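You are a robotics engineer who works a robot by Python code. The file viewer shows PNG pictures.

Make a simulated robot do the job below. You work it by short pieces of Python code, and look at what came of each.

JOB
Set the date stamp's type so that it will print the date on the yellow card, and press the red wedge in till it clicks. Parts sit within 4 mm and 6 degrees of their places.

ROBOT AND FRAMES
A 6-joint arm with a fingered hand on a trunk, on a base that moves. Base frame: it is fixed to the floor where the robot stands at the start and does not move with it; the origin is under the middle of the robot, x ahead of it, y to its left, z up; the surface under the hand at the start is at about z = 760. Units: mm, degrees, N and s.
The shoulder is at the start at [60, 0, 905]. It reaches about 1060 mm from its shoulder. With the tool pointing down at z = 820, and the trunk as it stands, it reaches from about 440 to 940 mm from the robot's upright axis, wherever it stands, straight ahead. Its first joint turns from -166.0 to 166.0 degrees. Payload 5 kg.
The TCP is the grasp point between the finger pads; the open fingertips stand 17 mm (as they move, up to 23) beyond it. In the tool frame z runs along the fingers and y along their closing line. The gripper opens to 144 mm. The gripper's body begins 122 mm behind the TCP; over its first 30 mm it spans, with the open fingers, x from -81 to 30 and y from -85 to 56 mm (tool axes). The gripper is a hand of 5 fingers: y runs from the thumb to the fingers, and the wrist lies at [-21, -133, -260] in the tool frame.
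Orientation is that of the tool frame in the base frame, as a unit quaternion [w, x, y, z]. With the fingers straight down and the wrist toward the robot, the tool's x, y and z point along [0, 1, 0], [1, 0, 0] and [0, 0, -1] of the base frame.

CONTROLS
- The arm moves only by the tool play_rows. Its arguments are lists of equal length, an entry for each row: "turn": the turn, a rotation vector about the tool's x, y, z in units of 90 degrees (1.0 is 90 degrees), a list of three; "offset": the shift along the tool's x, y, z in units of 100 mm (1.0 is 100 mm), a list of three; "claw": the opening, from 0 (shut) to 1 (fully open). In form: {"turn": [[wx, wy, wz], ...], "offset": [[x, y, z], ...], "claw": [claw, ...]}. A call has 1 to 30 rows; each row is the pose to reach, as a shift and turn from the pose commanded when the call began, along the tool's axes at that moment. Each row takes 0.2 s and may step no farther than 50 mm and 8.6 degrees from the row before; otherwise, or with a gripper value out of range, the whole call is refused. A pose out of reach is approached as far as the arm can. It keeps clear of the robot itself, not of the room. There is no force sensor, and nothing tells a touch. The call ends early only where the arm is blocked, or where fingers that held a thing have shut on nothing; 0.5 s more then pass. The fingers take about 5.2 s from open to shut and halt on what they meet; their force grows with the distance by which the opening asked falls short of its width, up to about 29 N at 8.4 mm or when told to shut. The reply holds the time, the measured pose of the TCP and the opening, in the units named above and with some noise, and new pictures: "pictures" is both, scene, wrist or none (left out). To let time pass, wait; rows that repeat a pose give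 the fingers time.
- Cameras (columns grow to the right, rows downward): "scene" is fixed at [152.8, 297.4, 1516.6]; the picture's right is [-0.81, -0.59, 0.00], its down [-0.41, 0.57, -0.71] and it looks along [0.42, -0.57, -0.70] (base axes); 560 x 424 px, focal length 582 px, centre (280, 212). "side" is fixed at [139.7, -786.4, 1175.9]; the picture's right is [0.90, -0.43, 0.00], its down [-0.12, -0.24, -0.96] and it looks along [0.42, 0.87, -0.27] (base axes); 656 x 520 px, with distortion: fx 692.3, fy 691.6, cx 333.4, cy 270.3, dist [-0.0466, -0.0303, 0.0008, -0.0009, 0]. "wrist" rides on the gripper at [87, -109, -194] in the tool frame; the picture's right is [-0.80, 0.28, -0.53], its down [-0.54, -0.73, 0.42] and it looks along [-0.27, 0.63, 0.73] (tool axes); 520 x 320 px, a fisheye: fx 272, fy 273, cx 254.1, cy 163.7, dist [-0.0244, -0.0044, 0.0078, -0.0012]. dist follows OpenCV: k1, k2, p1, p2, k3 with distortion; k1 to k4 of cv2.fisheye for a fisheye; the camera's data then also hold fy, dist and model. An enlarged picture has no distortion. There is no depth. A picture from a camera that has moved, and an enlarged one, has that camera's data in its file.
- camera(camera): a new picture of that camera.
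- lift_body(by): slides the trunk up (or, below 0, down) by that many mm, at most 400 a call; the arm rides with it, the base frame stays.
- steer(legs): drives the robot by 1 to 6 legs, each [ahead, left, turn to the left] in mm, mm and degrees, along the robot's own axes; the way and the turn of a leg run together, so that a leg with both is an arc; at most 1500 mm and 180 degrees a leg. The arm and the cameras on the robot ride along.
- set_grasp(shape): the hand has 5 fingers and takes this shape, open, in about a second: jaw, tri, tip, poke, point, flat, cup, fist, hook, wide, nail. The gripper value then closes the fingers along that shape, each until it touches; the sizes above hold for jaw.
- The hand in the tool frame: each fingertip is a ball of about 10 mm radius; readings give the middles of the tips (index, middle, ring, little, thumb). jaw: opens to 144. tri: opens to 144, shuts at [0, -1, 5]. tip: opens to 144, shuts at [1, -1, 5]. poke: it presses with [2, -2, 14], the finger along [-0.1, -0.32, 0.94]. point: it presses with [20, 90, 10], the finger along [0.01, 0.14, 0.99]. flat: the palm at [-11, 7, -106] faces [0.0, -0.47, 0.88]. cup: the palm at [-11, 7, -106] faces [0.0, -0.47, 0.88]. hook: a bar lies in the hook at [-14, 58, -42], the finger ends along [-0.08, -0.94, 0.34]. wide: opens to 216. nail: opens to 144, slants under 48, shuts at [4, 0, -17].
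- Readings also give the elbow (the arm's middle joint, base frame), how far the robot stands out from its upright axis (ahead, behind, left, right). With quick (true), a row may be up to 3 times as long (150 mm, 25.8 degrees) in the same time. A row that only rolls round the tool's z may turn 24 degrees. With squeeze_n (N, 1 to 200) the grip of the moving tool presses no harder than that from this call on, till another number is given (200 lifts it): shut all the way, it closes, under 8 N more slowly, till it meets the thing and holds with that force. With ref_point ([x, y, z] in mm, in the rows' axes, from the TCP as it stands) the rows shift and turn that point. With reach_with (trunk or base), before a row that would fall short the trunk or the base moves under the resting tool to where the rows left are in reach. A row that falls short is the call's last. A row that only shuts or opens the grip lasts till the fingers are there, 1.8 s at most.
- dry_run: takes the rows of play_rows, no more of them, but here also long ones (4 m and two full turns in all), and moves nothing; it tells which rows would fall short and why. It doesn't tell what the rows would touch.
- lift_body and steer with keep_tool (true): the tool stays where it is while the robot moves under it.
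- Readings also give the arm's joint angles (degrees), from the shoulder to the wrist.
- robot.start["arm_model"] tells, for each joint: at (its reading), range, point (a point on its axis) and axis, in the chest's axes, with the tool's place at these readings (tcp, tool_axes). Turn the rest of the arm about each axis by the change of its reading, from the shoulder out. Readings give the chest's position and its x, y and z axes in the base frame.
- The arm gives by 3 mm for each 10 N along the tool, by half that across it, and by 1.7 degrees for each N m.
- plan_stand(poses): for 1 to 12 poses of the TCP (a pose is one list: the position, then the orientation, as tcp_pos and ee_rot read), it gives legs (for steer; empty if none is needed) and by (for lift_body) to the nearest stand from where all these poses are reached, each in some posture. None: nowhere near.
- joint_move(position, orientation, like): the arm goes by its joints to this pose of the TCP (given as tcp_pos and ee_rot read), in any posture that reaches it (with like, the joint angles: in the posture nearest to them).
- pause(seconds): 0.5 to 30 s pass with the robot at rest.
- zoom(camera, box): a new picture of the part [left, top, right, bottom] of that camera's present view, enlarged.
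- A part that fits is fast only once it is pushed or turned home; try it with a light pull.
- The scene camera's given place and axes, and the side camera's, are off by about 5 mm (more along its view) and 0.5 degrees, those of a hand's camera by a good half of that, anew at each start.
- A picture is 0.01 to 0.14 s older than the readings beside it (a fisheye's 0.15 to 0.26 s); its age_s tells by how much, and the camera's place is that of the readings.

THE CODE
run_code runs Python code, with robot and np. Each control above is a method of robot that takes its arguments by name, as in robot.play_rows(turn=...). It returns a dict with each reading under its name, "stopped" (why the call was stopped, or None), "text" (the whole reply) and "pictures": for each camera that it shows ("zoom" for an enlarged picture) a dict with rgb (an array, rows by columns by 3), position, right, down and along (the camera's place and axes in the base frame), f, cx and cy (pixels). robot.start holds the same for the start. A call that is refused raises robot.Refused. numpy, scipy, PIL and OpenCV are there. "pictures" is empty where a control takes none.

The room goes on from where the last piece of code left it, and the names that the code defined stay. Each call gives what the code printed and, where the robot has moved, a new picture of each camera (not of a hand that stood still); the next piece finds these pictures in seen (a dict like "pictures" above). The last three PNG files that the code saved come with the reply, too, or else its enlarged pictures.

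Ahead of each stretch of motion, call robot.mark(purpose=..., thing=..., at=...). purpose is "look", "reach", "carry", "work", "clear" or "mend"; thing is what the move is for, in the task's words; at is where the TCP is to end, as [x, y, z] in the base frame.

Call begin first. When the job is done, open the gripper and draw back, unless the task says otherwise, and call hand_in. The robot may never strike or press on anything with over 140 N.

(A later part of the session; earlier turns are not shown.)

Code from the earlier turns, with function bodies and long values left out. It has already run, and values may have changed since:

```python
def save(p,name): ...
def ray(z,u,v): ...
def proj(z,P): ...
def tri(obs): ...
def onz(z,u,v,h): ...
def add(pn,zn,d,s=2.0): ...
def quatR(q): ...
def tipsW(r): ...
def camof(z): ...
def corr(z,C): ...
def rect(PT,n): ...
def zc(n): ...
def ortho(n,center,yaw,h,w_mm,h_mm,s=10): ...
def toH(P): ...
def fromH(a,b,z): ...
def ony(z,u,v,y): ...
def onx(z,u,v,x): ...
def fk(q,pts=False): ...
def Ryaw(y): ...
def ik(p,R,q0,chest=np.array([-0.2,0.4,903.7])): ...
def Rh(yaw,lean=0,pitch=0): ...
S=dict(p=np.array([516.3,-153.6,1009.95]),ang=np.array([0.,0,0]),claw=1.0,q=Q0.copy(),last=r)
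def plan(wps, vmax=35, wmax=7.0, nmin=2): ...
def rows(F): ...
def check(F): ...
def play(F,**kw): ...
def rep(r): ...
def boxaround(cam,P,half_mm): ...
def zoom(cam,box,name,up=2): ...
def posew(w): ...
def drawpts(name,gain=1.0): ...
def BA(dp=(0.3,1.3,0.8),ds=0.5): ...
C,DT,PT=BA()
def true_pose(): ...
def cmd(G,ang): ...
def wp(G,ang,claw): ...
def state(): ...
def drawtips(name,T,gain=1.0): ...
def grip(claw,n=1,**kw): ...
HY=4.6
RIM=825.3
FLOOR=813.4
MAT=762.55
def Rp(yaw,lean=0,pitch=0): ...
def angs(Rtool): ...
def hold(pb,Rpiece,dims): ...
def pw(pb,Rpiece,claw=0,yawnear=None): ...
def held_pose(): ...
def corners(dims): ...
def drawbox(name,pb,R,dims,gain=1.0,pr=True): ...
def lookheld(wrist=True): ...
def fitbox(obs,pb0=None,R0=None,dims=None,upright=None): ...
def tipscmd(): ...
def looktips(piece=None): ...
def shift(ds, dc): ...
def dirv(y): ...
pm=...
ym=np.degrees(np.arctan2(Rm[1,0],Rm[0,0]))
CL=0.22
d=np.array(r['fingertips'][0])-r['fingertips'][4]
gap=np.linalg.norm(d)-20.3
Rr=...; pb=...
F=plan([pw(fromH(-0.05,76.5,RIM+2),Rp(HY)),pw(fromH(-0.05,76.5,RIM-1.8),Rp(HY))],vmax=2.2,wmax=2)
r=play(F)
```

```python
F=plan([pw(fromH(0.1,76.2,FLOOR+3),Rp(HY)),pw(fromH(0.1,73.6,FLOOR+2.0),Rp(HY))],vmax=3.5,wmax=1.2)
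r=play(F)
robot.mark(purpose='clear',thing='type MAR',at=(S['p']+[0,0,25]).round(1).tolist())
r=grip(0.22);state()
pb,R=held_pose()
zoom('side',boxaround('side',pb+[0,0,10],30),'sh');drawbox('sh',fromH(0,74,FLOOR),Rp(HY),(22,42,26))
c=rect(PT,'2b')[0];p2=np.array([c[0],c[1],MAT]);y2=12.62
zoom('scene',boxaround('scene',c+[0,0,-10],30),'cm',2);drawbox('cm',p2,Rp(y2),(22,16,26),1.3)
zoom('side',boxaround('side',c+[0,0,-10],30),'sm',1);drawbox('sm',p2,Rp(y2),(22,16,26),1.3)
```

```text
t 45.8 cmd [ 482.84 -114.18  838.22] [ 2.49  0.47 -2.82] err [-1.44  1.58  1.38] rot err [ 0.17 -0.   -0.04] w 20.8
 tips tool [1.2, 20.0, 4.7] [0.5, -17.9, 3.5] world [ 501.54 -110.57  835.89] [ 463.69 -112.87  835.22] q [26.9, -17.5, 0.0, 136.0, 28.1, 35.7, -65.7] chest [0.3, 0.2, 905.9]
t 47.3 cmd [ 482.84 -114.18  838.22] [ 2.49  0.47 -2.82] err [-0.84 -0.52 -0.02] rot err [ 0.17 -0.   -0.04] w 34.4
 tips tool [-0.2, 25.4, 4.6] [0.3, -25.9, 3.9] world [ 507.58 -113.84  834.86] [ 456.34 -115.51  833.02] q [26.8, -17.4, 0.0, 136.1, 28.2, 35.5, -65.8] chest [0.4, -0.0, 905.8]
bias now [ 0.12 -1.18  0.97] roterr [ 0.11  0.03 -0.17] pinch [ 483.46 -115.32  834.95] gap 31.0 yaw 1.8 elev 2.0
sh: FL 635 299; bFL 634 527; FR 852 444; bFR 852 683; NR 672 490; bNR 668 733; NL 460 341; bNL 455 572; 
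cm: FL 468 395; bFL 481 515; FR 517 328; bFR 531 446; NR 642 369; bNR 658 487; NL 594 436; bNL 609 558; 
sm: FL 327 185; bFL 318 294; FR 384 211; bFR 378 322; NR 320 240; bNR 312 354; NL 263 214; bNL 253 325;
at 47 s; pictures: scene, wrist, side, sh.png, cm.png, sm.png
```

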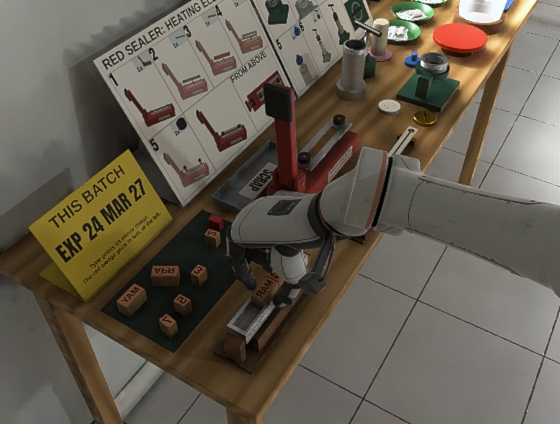

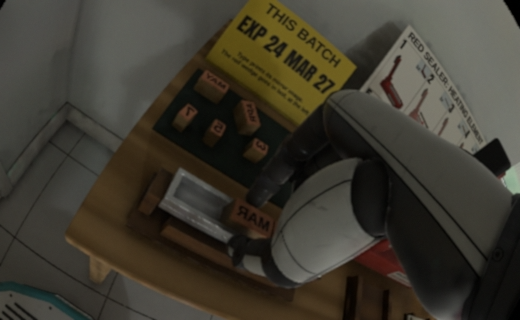

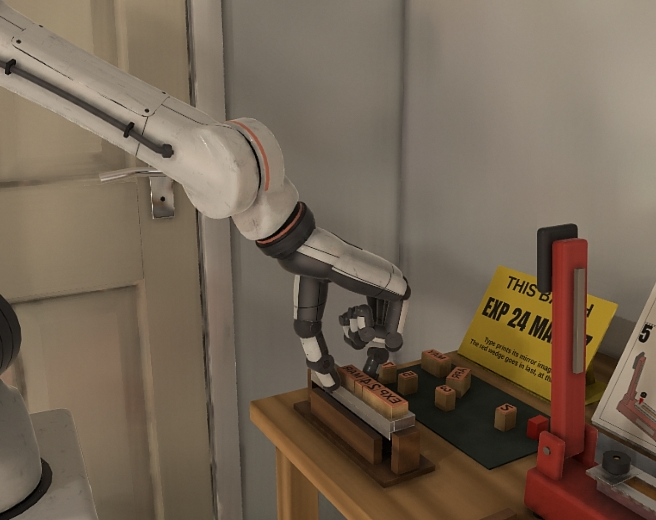

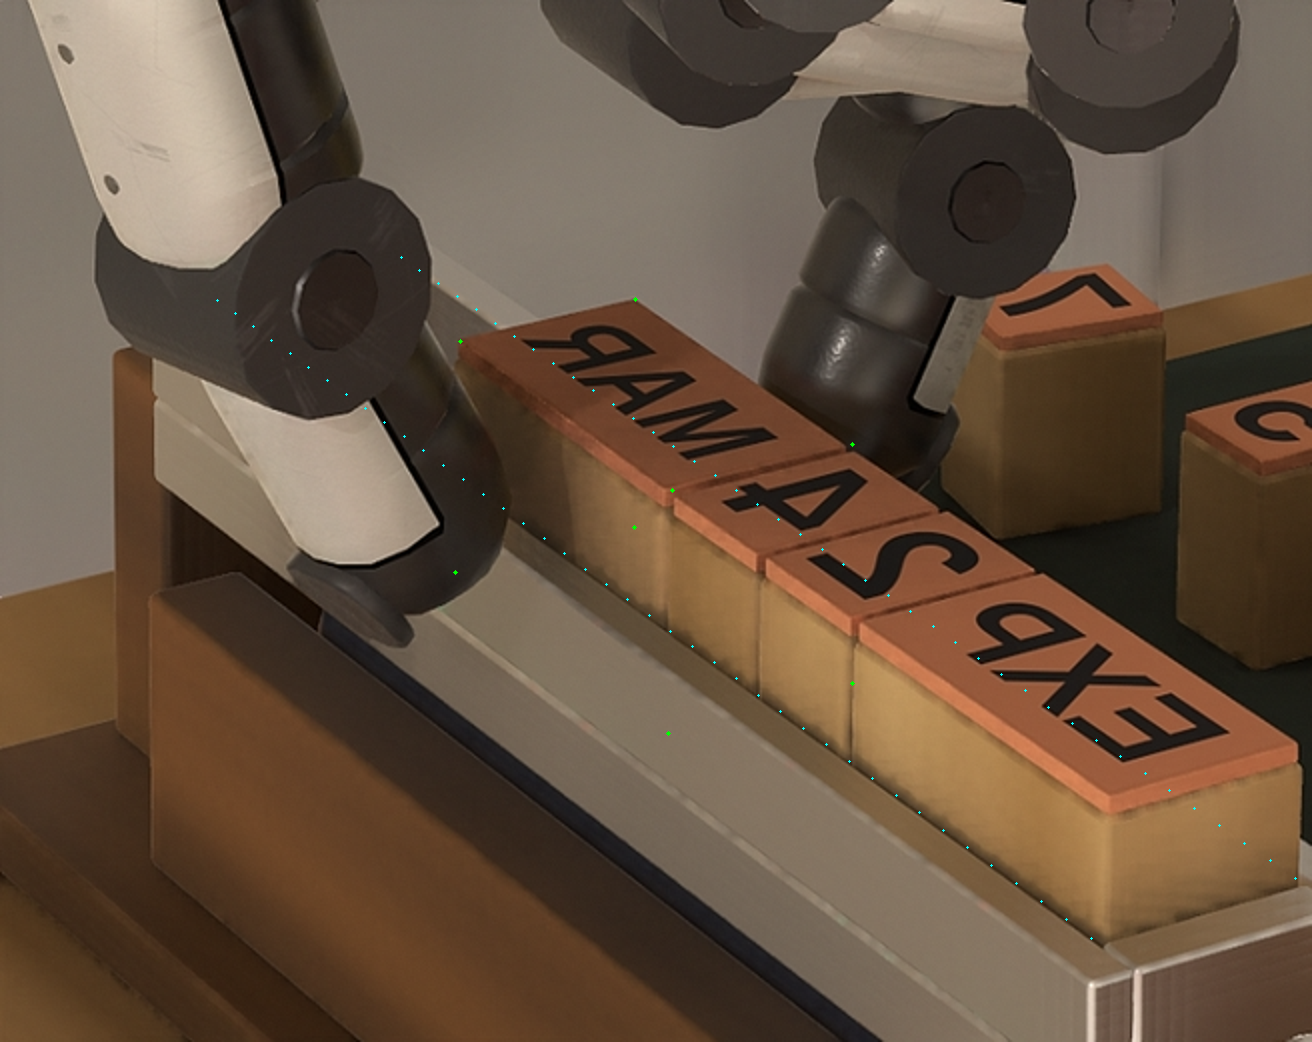

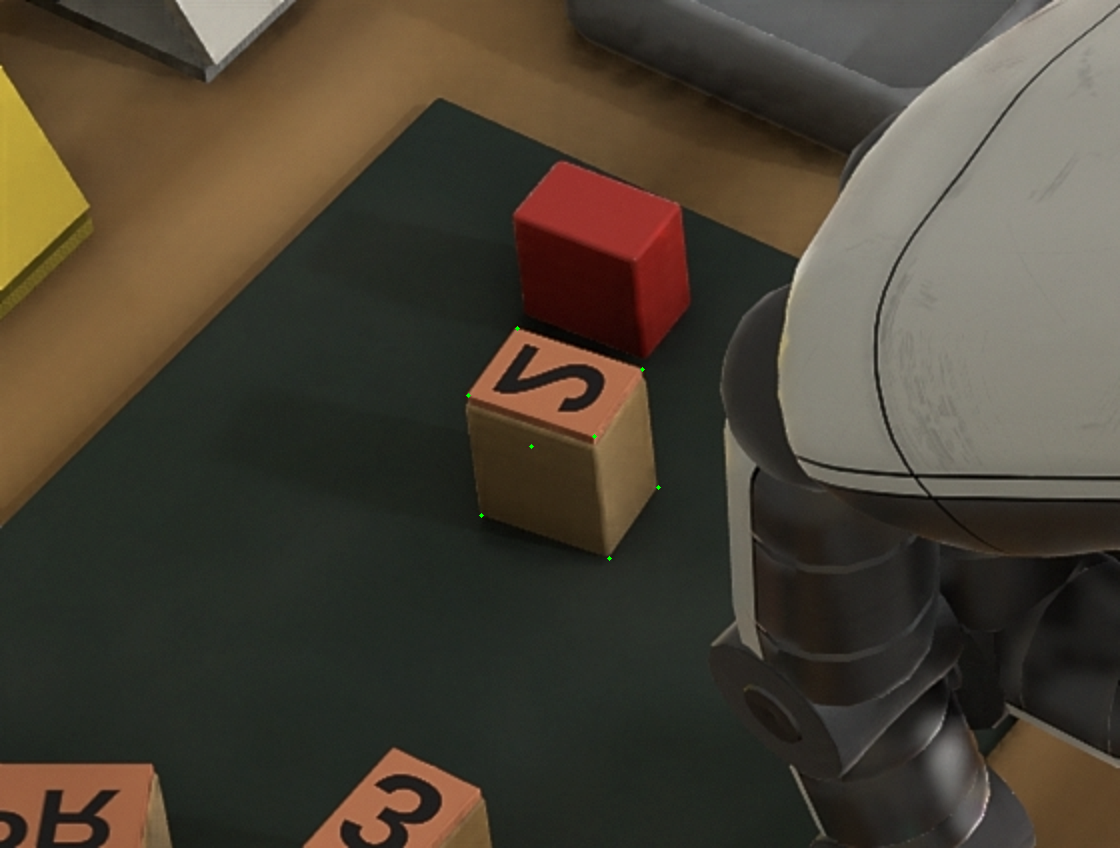

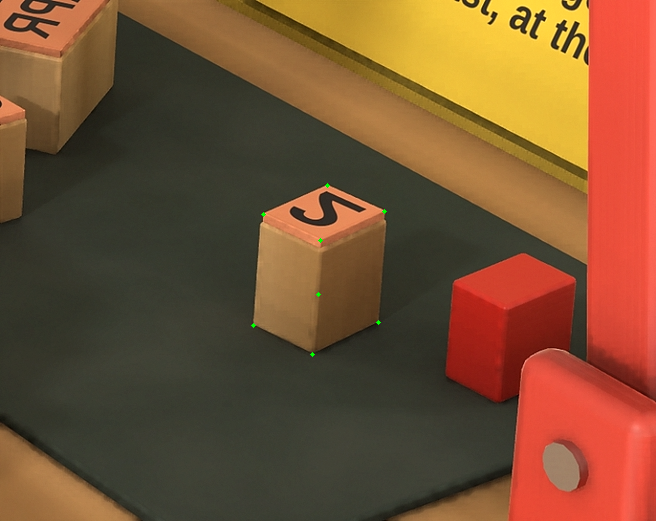

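```python
zoom('scene',[245,70,325,150],'k1',2);zoom('side',[515,215,610,300],'k2',1)
A=[y2-2.5,5,-2.0]
q=np.array(r['joint angles'])
for y in range(0,-181,-30):
    q,e=ik(fromH(0,105,845),Rh(y,5,-2),q);print(y,q.round(0),round(e,1),(fk(q,True)[2][3:]+[0,0,904]).round(0).tolist())
```

```text
0 [ 17. -21.   0. 137.   7.  30. -37.] 0.0 [[-28.0, 26.0, 1248.0], [102.0, -13.0, 1225.0], [341.0, -84.0, 1102.0], [385.0, -89.0, 1047.0]]
-30 [  2. -20.   0. 136. -48.  41.  41.] 0.0 [[-23.0, 3.0, 1250.0], [112.0, -2.0, 1227.0], [361.0, -13.0, 1102.0], [397.0, -39.0, 1047.0]]
-60 [ -6. -10.   0. 128. -64.  68.  70.] 0.0 [[35.0, -3.0, 1259.0], [169.0, 12.0, 1232.0], [414.0, 39.0, 1102.0], [431.0, -2.0, 1047.0]]
-90 [ -8.   1.   0. 116. -66.  92.  83.] 0.0 [[107.0, 6.0, 1257.0], [240.0, 24.0, 1231.0], [485.0, 57.0, 1102.0], [480.0, 13.0, 1047.0]]
-120 [ -4.  12.   0. 104. -66. 113.  92.] 0.0 [[170.0, 8.0, 1243.0], [305.0, 18.0, 1222.0], [556.0, 37.0, 1102.0], [530.0, 2.0, 1047.0]]
-150 [  2.  19.   0.  93. -63. 130. 102.] 0.0 [[214.0, -4.0, 1225.0], [350.0, -8.0, 1210.0], [607.0, -15.0, 1102.0], [567.0, -33.0, 1047.0]]
-180 [  9.  23.   0.  88. -54. 138. 117.] 0.0 [[234.0, -27.0, 1214.0], [369.0, -47.0, 1203.0], [626.0, -87.0, 1102.0], [582.0, -82.0, 1047.0]]
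at 47 s; pictures: k1.png, k2.png
```

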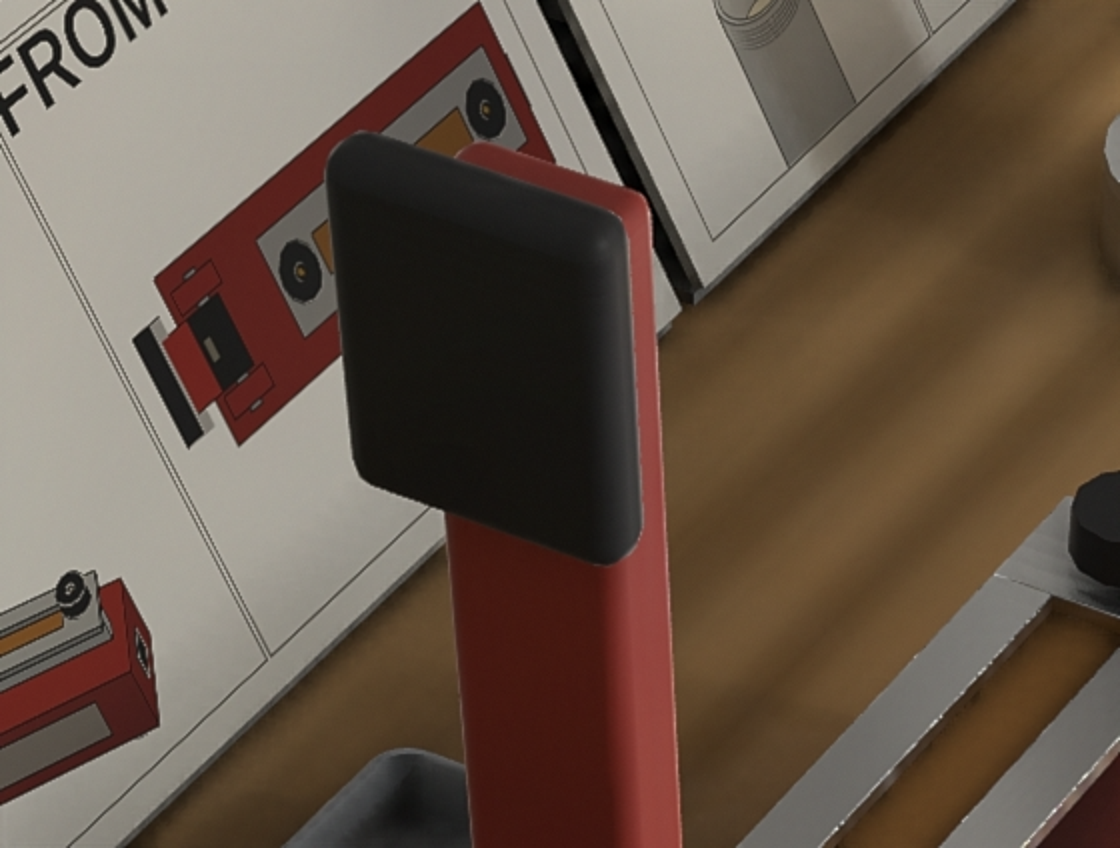

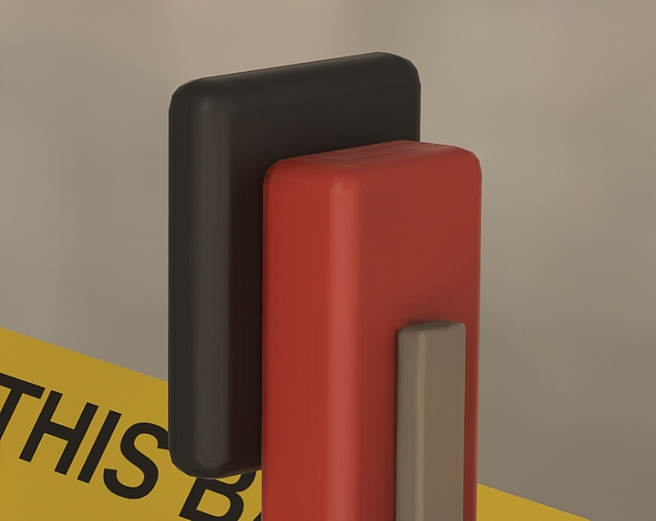

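```python
print('handle top NL',tri([(zc('k1'),603,250),(zc('k2'),171,88)]),'bottom NL',tri([(zc('k1'),612,566),(zc('k2'),171,462)]),'top FL',tri([(zc('k1'),326,165),(zc('k2'),380,52)]))
BIAS=np.array([0.6,-0.4,0.5]);GP=np.array([0.3,0.2,4.4])
robot.mark(purpose='reach',thing='second type 2',at=cmd([p2[0],p2[1],783],A).round(1).tolist())
F=plan([(S['p']+[0,0,24],S['ang'],CL),wp([565,-150,862],[6,3,-2.3],CL),wp([p2[0]-4,p2[1]+2,822],A,CL),wp([p2[0],p2[1],802],A,CL)],vmax=28,wmax=8);F[:,6]=CL
r=play(F);state();looktips('2b')
```

```text
handle top NL (array([ 577.95, -303.65, 1040.65]), [0.5, 0.5]) bottom NL (array([ 579.47, -309.05,  982.9 ]), [0.2, 0.2]) top FL (array([ 623.36, -299.17, 1040.72]), [1.1, 1.1])
t 50.0 cmd [ 656.02 -189.1   805.9 ] [10.12  5.   -2.  ] err [ 0.58 -1.   -0.1 ] rot err [ 0.03 -0.08 -0.04] w 33.3
 tips tool [1.0, 26.0, 5.9] [-0.3, -26.4, 3.6] world [ 682.31 -185.04  800.79] [ 630.86 -195.3   801.28] q [25.1, 14.9, 0.0, 105.6, 29.9, 34.1, -74.4] chest [1.1, -0.6, 905.1]
bias now [ 1.74 -0.33 -0.49] roterr [ 0.09 -0.14 -0.26] pinch [ 658.28 -189.39  800.64] gap 32.2 yaw 11.1 elev -0.5
cmd tips [[ 682.32 -184.43  801.35]
 [ 630.87 -194.72  801.92]]
at 50 s; pictures: scene, wrist, side, st.png, ct.png
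```

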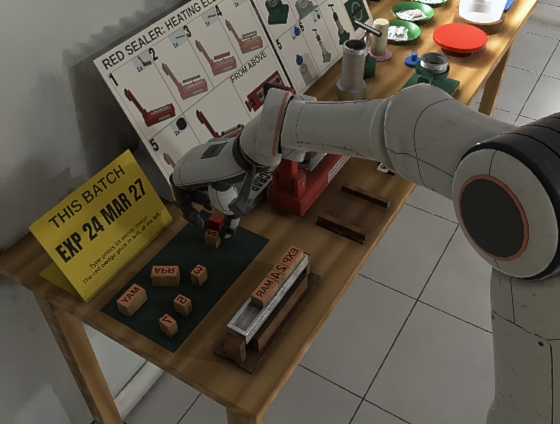

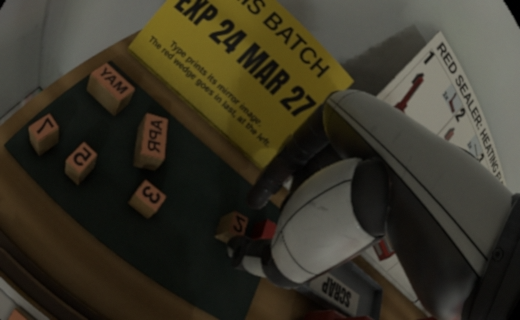

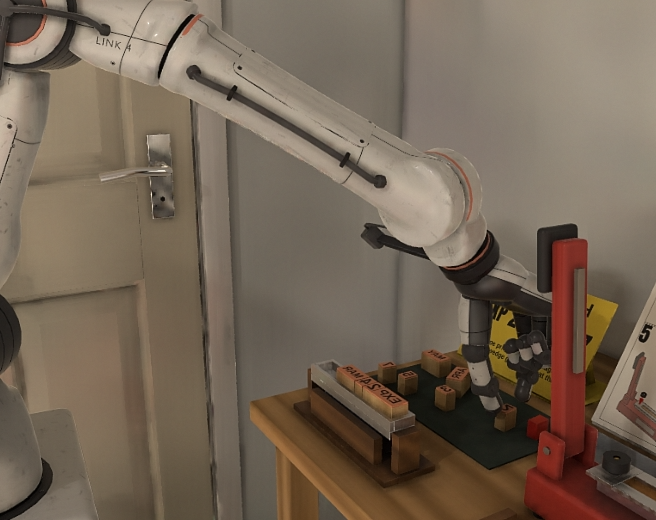

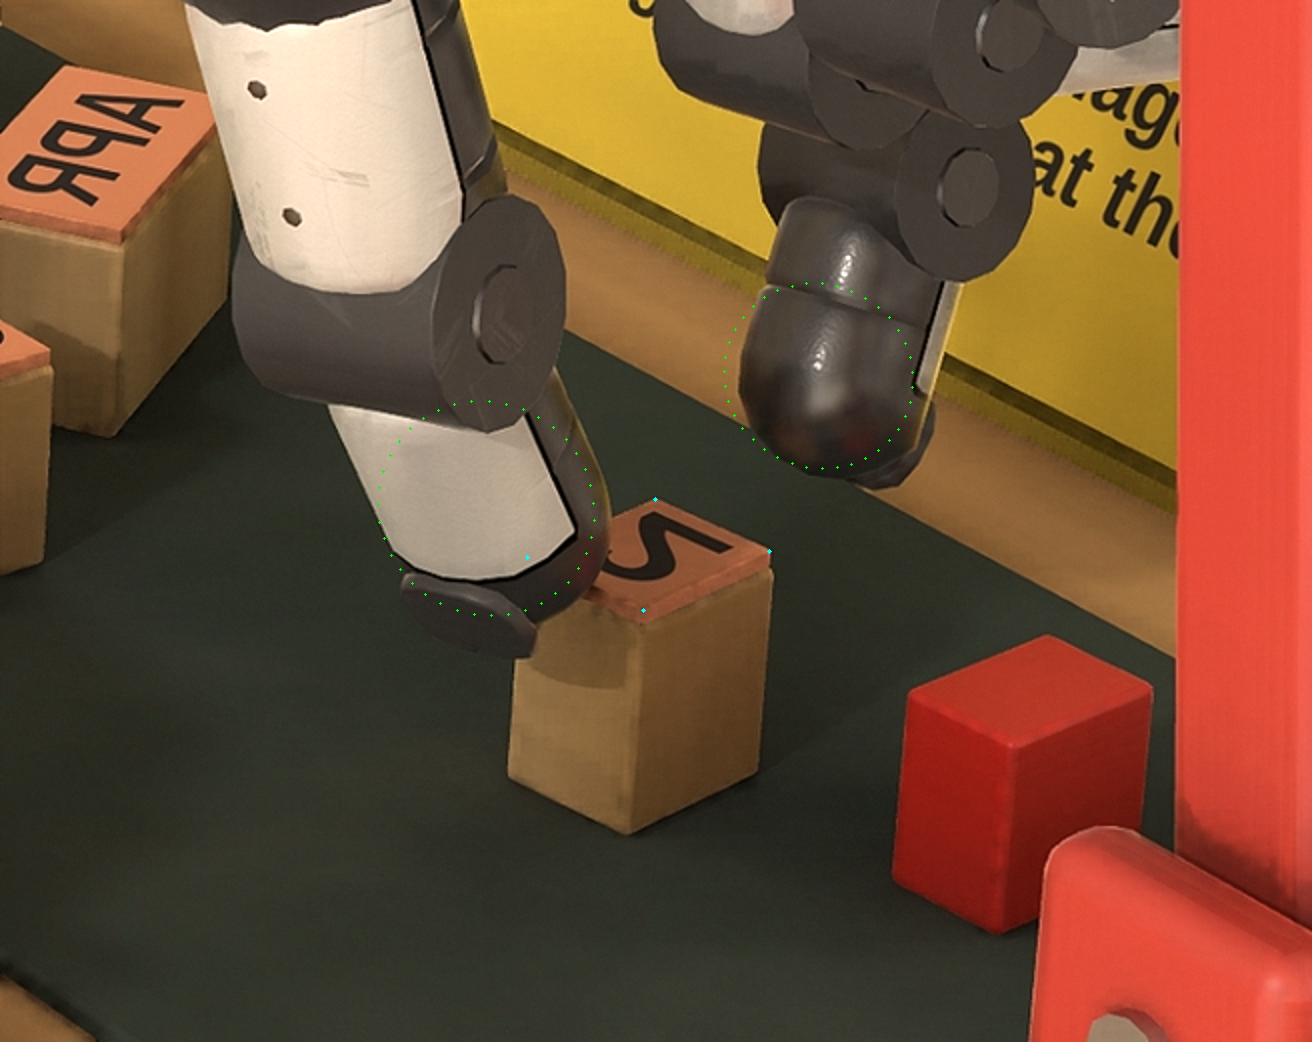

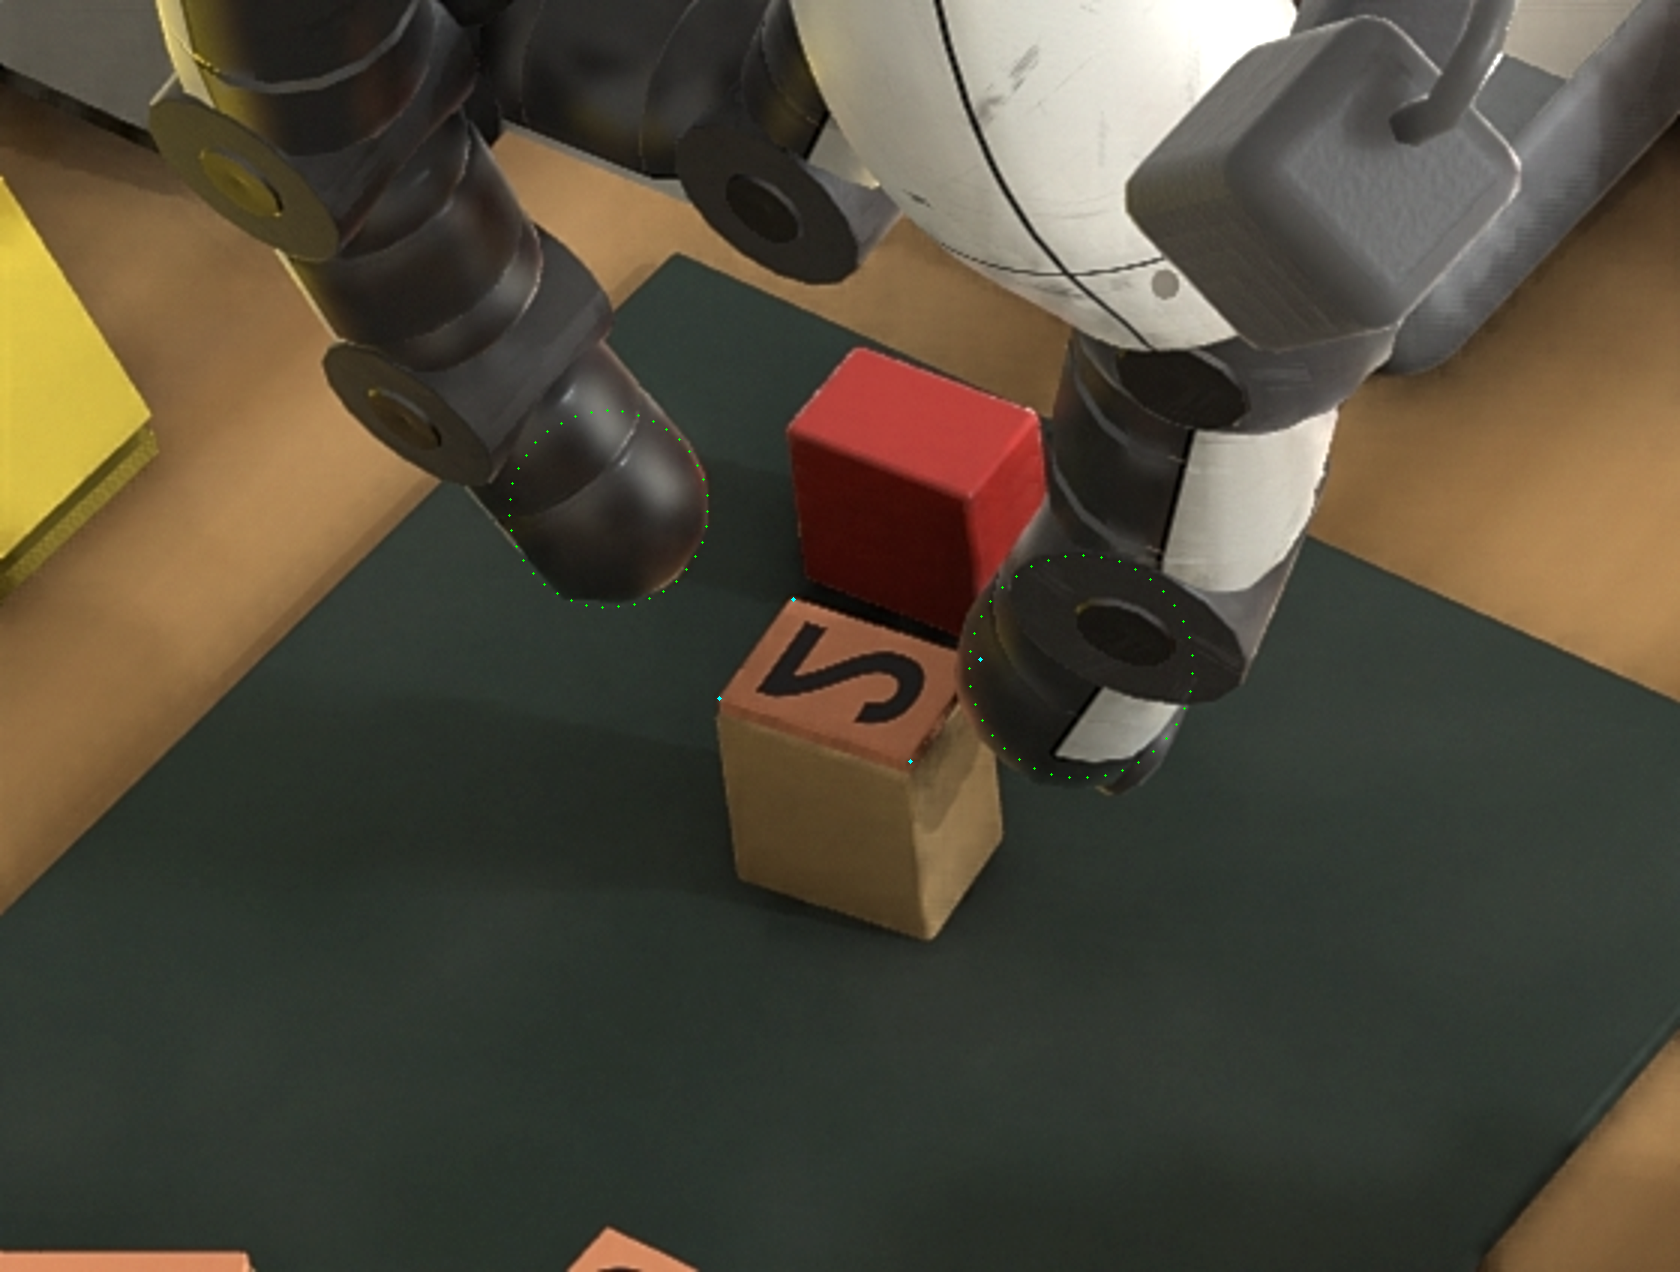

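```python
shift((14,8),(-10,5));shift((14,8),(0,-4))
F=plan([(S['p']+[-1.2,0.9,-17.6],S['ang']+[0.6,0,0],CL)],vmax=8);F[:,6]=CL
r=play(F)
r=grip(0,squeeze_n=9);state()
hold(p2,Rp(y2),(22,16,26));lookheld(False)
```

```text
shift [ 1.68 -0.08 -1.5 ] [0.3, 0.3]
shift [ 1.03 -1.   -0.83] [0.1, 0.1]
t 51.5 cmd [ 654.82 -188.2   788.3 ] [10.72  5.   -2.  ] err [0.78 0.7  0.5 ] rot err [ 0.11 -0.14 -0.31] w 34.4
 tips tool [2.9, 25.0, 5.6] [-0.3, -26.4, 3.6] world [ 679.95 -180.58  783.92] [ 629.89 -192.84  784.25] q [25.1, 15.9, 0.0, 106.9, 33.4, 32.3, -77.7] chest [1.1, -0.7, 905.0]
t 53.0 cmd [ 654.82 -188.2   788.3 ] [10.72  5.   -2.  ] err [0.78 0.7  0.7 ] rot err [ 0.11 -0.14 -0.31] w 17.8
 tips tool [2.5, 20.3, 5.8] [0.3, -17.8, 3.7] world [ 675.41 -181.83  783.78] [ 638.25 -190.71  784.62] q [25.1, 15.9, 0.0, 106.9, 33.4, 32.3, -77.7] chest [1.1, -0.7, 905.0]
bias now [ 0.93 -0.38  0.84] roterr [ 0.16 -0.15 -0.32] pinch [ 657.51 -187.22  784.33] gap 17.9 yaw 13.4 elev -1.2
sh: FL 665 324; bFL 648 542; FR 781 375; bFR 767 598; NR 653 434; bNR 636 661; NL 538 381; bNL 517 603; 
ch: FL 702 557; bFL 722 738; FR 775 457; bFR 796 633; NR 963 518; bNR 987 695; NL 892 619; bNL 914 801;
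at 53 s; pictures: scene, wrist, side, sh.png, ch.png
```

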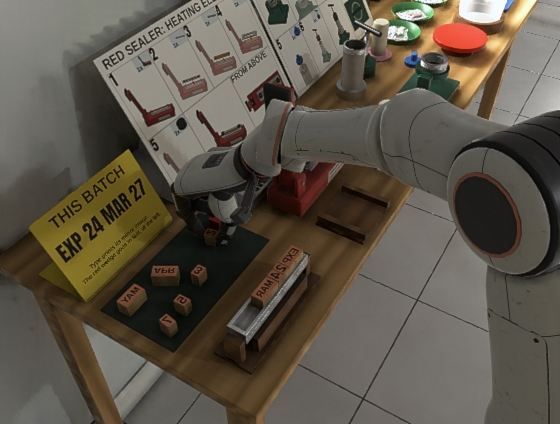

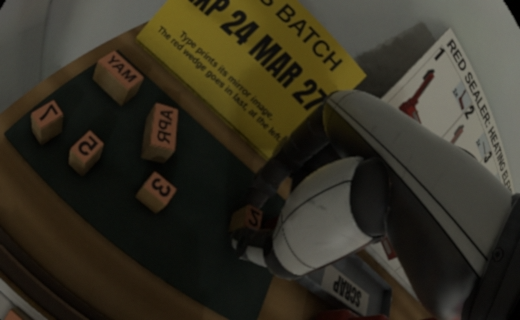

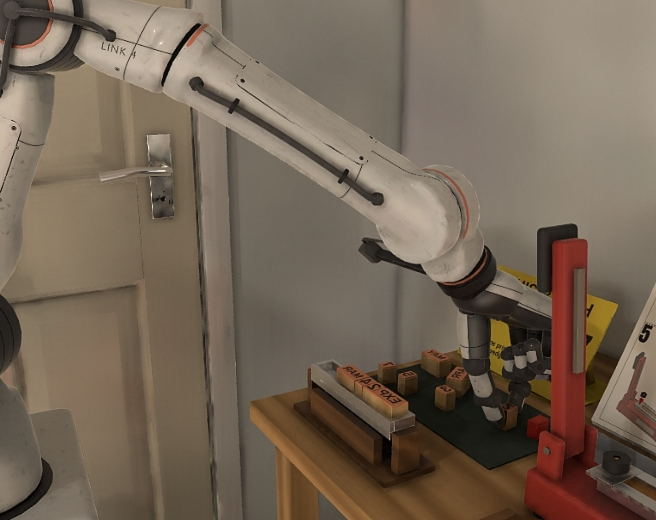

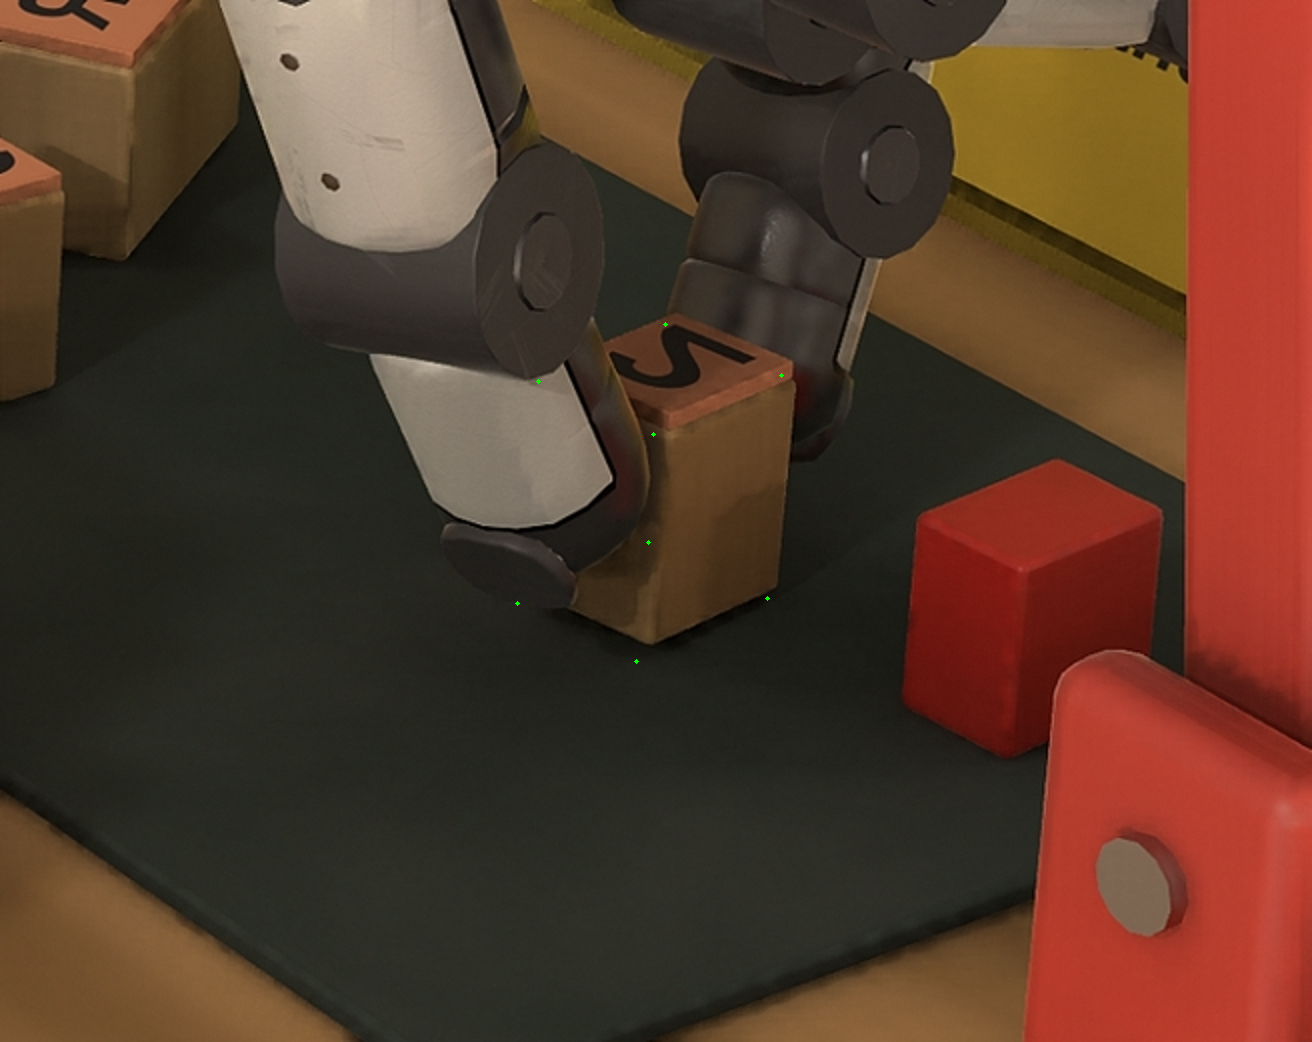

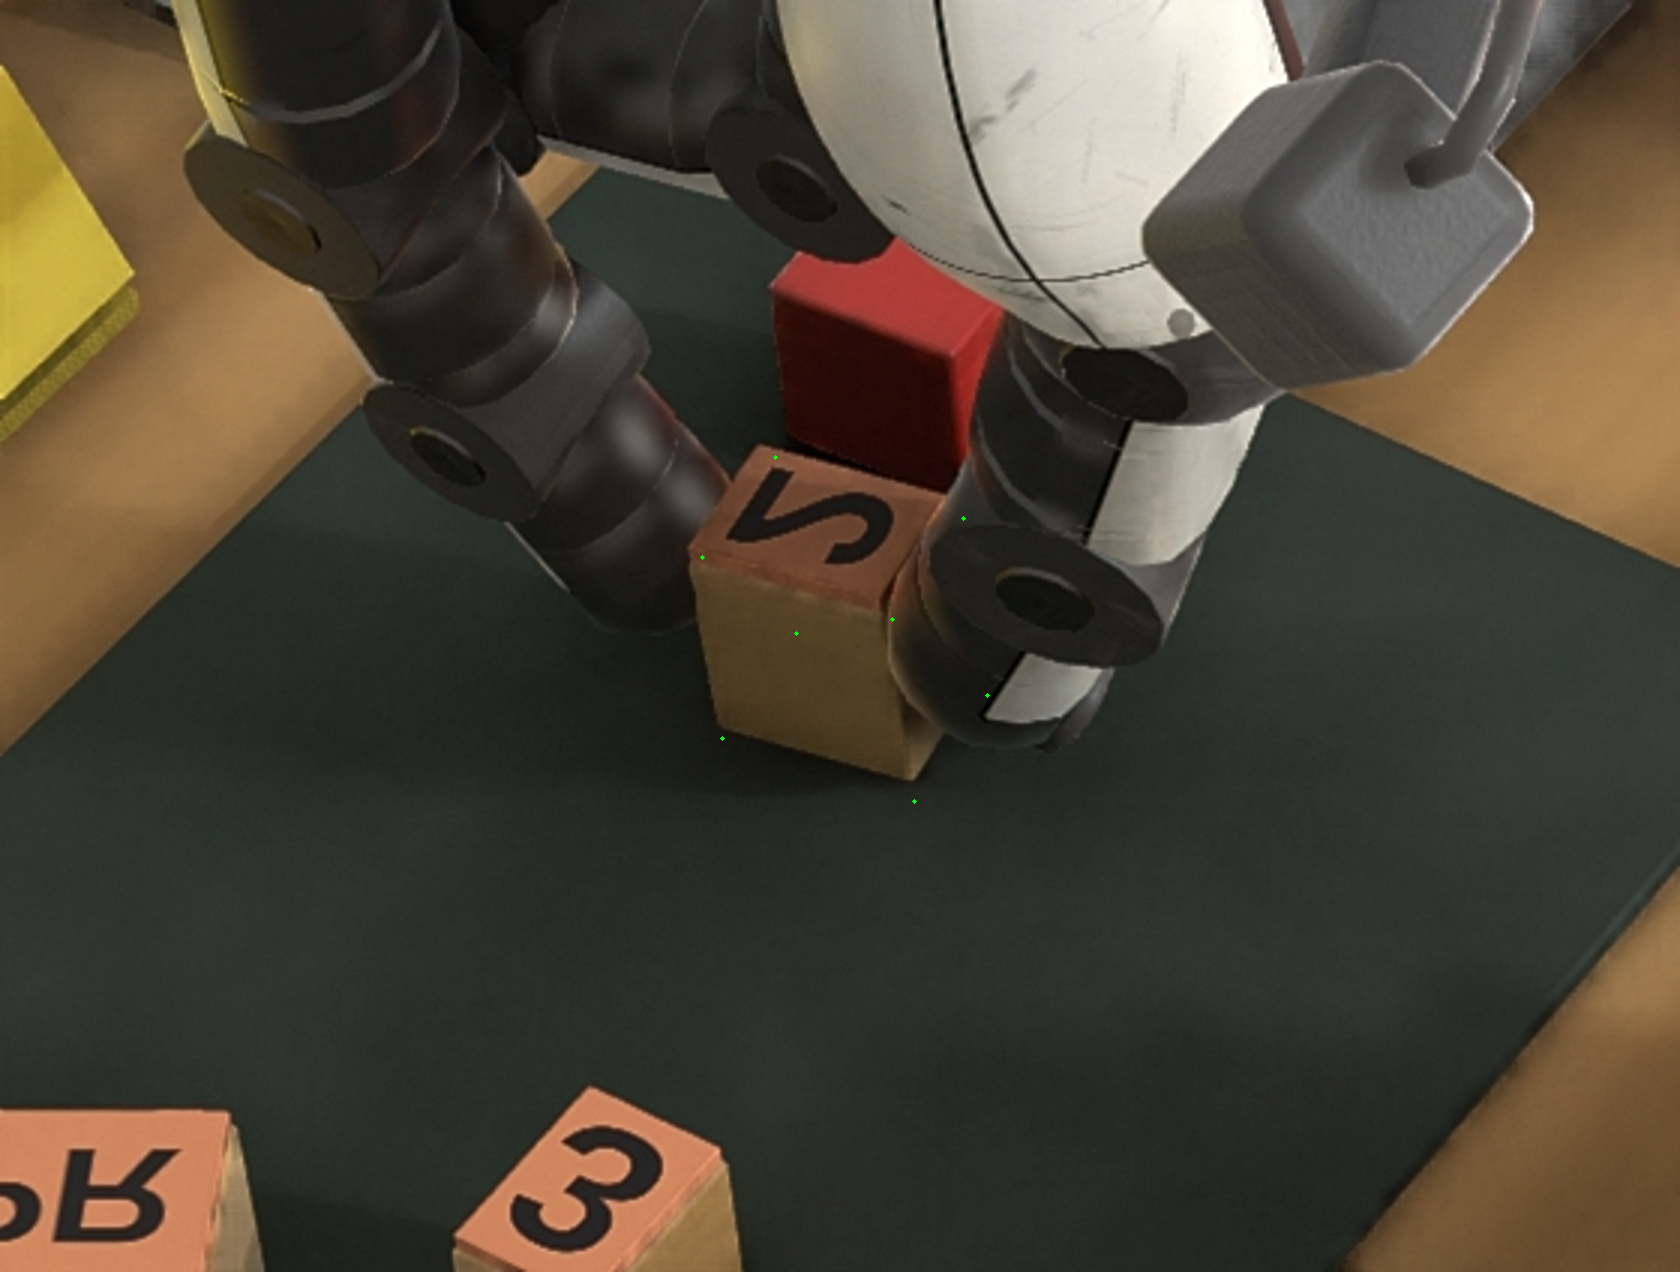

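```python
pb,Rr=fitbox(dict(sh=dict(FL=(674,313),FR=(793,362),NR=(668,417),bNR=(651,645),bFR=(778,586)),ch=dict(FL=(690,548),FR=(760,445),NL=(881,600),bFL=(720,725),bNL=(911,780))))
Rr=Rr@Rp(180);hold(pb,Rr,(22,16,26))
tgt=fromH(-0.1,103+6,RIM+4.5)
robot.mark(purpose='carry',thing='second type 2',at=pw(fromH(0,103,FLOOR+1),Rp(HY))[0].round(1).tolist())
F=plan([pw(pb+[0,0,34],Rr,yawnear=10),pw([595,-135,RIM+18],Rp(130),yawnear=-52),pw([525,-95,RIM+26],Rp(50),yawnear=-132),pw(tgt+[4,0,17],Rp(HY),yawnear=-178),pw(tgt,Rp(HY),yawnear=-178)],vmax=25,wmax=8.4)
print(len(F),F[:,:6].round(0).tolist())
HP=np.array([[x,y,z] for x in (-82,34) for y in (-94,75) for z in (-50,-184)]+[[110,-130,-194],[-66,-133,-260],[24,-178,-260]])
SE=np.array([[x,-300-(1041-z)*0.1-(0 if z>980 else 14),z] for x in (578,600,623) for z in range(800,1045,10)])
dm=min(np.linalg.norm((f[:3]+HP@Rh(*f[3:6]).T)[:,None]-SE[None],axis=2).min() for f in F);print(dm)
t=robot.dry_run(**rows(F[:30]))['text'];print(t)
if t.startswith('every row') and dm>15 and len(F)<=30:
    r=play(F);state();lookheld()
```

```text
rms 0.47 max 1.1 pb [ 657.88 -190.12  763.98] slot [165.52 -14.02 763.98] rot about a,b,z [-1.18  1.56  9.28] wrist off [0. 0. 0.]
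 bottom corners [array([175.1,  -4.4, 763.5]), array([177.7, -20.1, 763.8]), array([156. , -23.7, 764.4]), array([153.4,  -7.9, 764.2])]
27 [[655.0, -188.0, 794.0, 11.0, 5.0, -2.0], [655.0, -188.0, 813.0, 11.0, 5.0, -2.0], [651.0, -184.0, 835.0, 7.0, 5.0, -2.0], [643.0, -176.0, 844.0, -2.0, 5.0, -2.0], [635.0, -168.0, 850.0, -10.0, 4.0, -3.0], [627.0, -160.0, 855.0, -18.0, 4.0, -3.0], [619.0, -152.0, 859.0, -27.0, 4.0, -3.0], [611.0, -145.0, 862.0, -35.0, 4.0, -3.0], [604.0, -138.0, 865.0, -43.0, 4.0, -4.0], [596.0, -132.0, 867.0, -52.0, 4.0, -4.0], [589.0, -127.0, 869.0, -60.0, 4.0, -4.0], [582.0, -122.0, 870.0, -68.0, 4.0, -4.0], [575.0, -118.0, 871.0, -77.0, 4.0, -4.0], [568.0, -114.0, 872.0, -85.0, 4.0, -4.0], [561.0, -110.0, 873.0, -93.0, 4.0, -4.0], [555.0, -106.0, 874.0, -102.0, 4.0, -4.0], [548.0, -102.0, 875.0, -110.0, 4.0, -4.0], [541.0, -99.0, 875.0, -118.0, 4.0, -4.0], [534.0, -96.0, 875.0, -126.0, 4.0, -4.0], [527.0, -93.0, 876.0, -135.0, 4.0, -4.0], [521.0, -91.0, 875.0, -143.0, 4.0, -4.0], [515.0, -89.0, 875.0, -151.0, 4.0, -4.0], [509.0, -87.0, 875.0, -160.0, 4.0, -4.0], [502.0, -85.0, 874.0, -168.0, 4.0, -4.0], [495.0, -83.0, 873.0, -176.0, 4.0, -4.0], [487.0, -83.0, 860.0, -179.0, 4.0, -4.0], [486.0, -83.0, 854.0, -179.0, 4.0, -4.0]]
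34.119937786804655
would fall short: row 25, 26, 27 (row 25: joint 6 at its end (1 is at the shoulder); short by 4.0 mm and 80.0 degrees; another posture of the arm reaches the last pose; with reach_with the robot looks for a place from which the rows are in reach)
fingertips at the last pose, as now bent (base frame): [[466.0, -86.0, 850.0], [496.0, -73.0, 929.0], [501.0, -53.0, 941.0], [501.0, -38.0, 952.0], [504.0, -82.0, 849.0]]
at 53 s; pictures: scene, wrist, side
```

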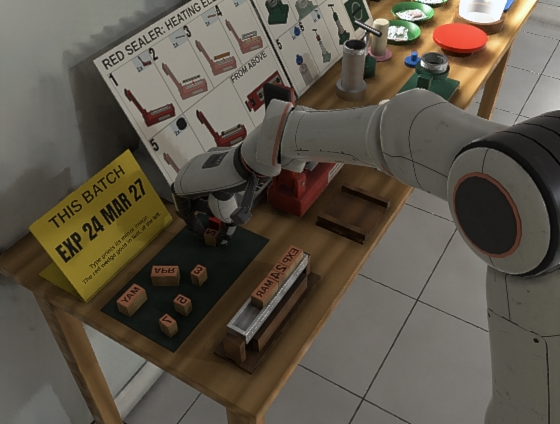

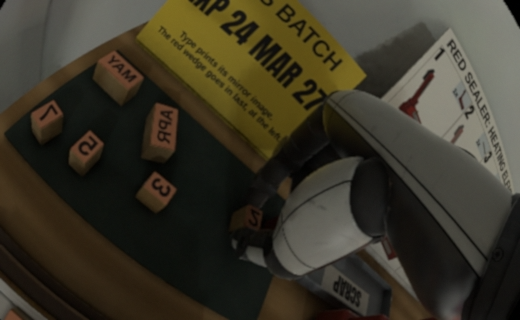

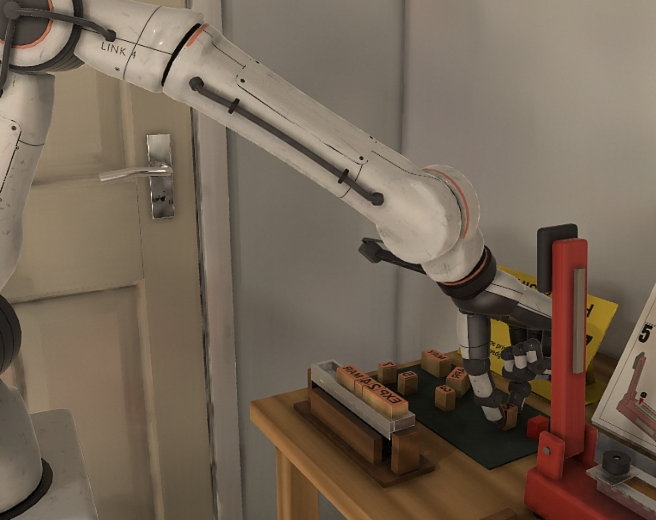

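```python
check(F)
for n in (10,16,20,22,23,24,25):
    print(n,robot.dry_run(**rows(F[:n]))['text'].split('\n')[0])
print(robot.dry_run(**rows(F[:24])).keys())
```

```text
[ 654.82 -188.2   794.49   10.72    5.     -2.      0.  ] [ 25.  16.   0. 106.  32.  33. -77.] 0.0
[ 654.82 -188.2   813.08   10.72    5.     -2.      0.  ] [ 25.  14.   0. 105.  29.  35. -74.] 0.0
[ 650.91 -184.11  834.83    6.7     4.89   -2.15    0.  ] [ 24.  11.   0. 106.  23.  34. -64.] 0.0
[ 642.88 -175.82  844.11   -1.62    4.69   -2.43    0.  ] [ 21.   8.   0. 109.  13.  30. -44.] 0.0
[ 634.9  -167.74  850.3    -9.94    4.5    -2.7     0.  ] [ 18.   5.   0. 112.  -2.  27. -20.] 0.0
[ 626.97 -159.88  855.14  -18.26    4.32   -2.94    0.  ] [ 15.   3.   0. 114. -21.  28.   5.] 0.0
[ 619.09 -152.3   859.12  -26.58    4.16   -3.17    0.  ] [ 12.   2.   0. 115. -36.  33.  26.] 0.0
[ 611.29 -145.05  862.44  -34.9     4.03   -3.36    0.  ] [  8.   1.   0. 115. -48.  39.  41.] 0.0
[ 603.59 -138.27  865.17  -43.23    3.92   -3.5     0.  ] [  5.   1.   0. 114. -55.  48.  52.] 0.0
[ 596.06 -132.23  867.26  -51.55    3.86   -3.58    0.  ] [  2.   2.   0. 113. -60.  56.  59.] 0.0
[ 588.78 -127.12  868.75  -59.88    3.86   -3.58    0.  ] [ -0.   3.   0. 111. -63.  65.  65.] 0.0
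[ 581.7  -122.34  870.09  -68.2     3.86   -3.58    0.  ] [ -2.   5.   0. 109. -66.  73.  69.] 0.0
[ 574.78 -117.84  871.29  -76.53    3.86   -3.58    0.  ] [ -3.   7.   0. 106. -67.  82.  73.] 0.0
[ 567.96 -113.61  872.36  -84.85    3.86   -3.58    0.  ] [ -4.  10.   0. 103. -69.  90.  76.] 0.0
[ 561.21 -109.61  873.29  -93.18    3.86   -3.58    0.  ] [ -5.  12.   0. 100. -70.  97.  78.] 0.0
[ 554.51 -105.86  874.08 -101.5     3.86   -3.58    0.  ] [ -5.  14.   0.  97. -71. 105.  80.] 0.0
[ 547.81 -102.36  874.73 -109.83    3.86   -3.58    0.  ] [ -4.  16.   0.  94. -71. 112.  82.] 0.0
[ 541.08  -99.1   875.21 -118.15    3.86   -3.58    0.  ] [ -4.  18.   0.  91. -72. 119.  84.] 0.0
[ 534.29  -96.12  875.5  -126.48    3.86   -3.58    0.  ] [ -3.  20.   0.  89. -73. 125.  86.] 0.0
[ 527.4   -93.44  875.58 -134.8     3.86   -3.58    0.  ] [ -2.  22.   0.  87. -73. 131.  88.] 0.0
[ 520.96  -91.1   875.47 -143.13    3.86   -3.58    0.  ] [ -0.  23.   0.  85. -73. 137.  91.] 0.0
[ 514.85  -88.95  875.21 -151.45    3.86   -3.58    0.  ] [  1.  24.   0.  83. -72. 142.  93.] 0.0
[ 508.77  -86.93  874.78 -159.78    3.86   -3.58    0.  ] [  3.  25.   0.  82. -71. 146.  97.] 0.0
[ 502.38  -84.99  874.07 -168.1     3.86   -3.58    0.  ] [  5.  25.   0.  82. -69. 148. 101.] 0.0
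[ 494.64  -83.13  872.59 -176.43    3.86   -3.58    0.  ] [  7.  25.   0.  83. -65. 149. 107.] 0.0
[ 487.22  -82.66  860.2  -178.61    3.86   -3.58    0.  ] [  7.  24.   0.  85. -60. 145. 112.] 0.0
[ 486.3   -82.66  854.08 -178.61    3.86   -3.58    0.  ] [  7.  24.   0.  86. -59. 143. 114.] 0.0
10 every row is in reach
16 every row is in reach
20 every row is in reach
22 every row is in reach
23 every row is in reach
24 every row is in reach
25 would fall short: row 25 (row 25: joint 6 at its end (1 is at the shoulder); short by 4.0 mm and 80.0 degrees; another posture of the arm reaches the last pose; with reach_with the robot looks for a place from which the rows are in reach)
dict_keys(['stopped', 'text', 'every row is in reach', 'fingertips at the last pose, as now bent (base frame)', 'pictures'])
at 53 s; pictures: scene, wrist, side
```

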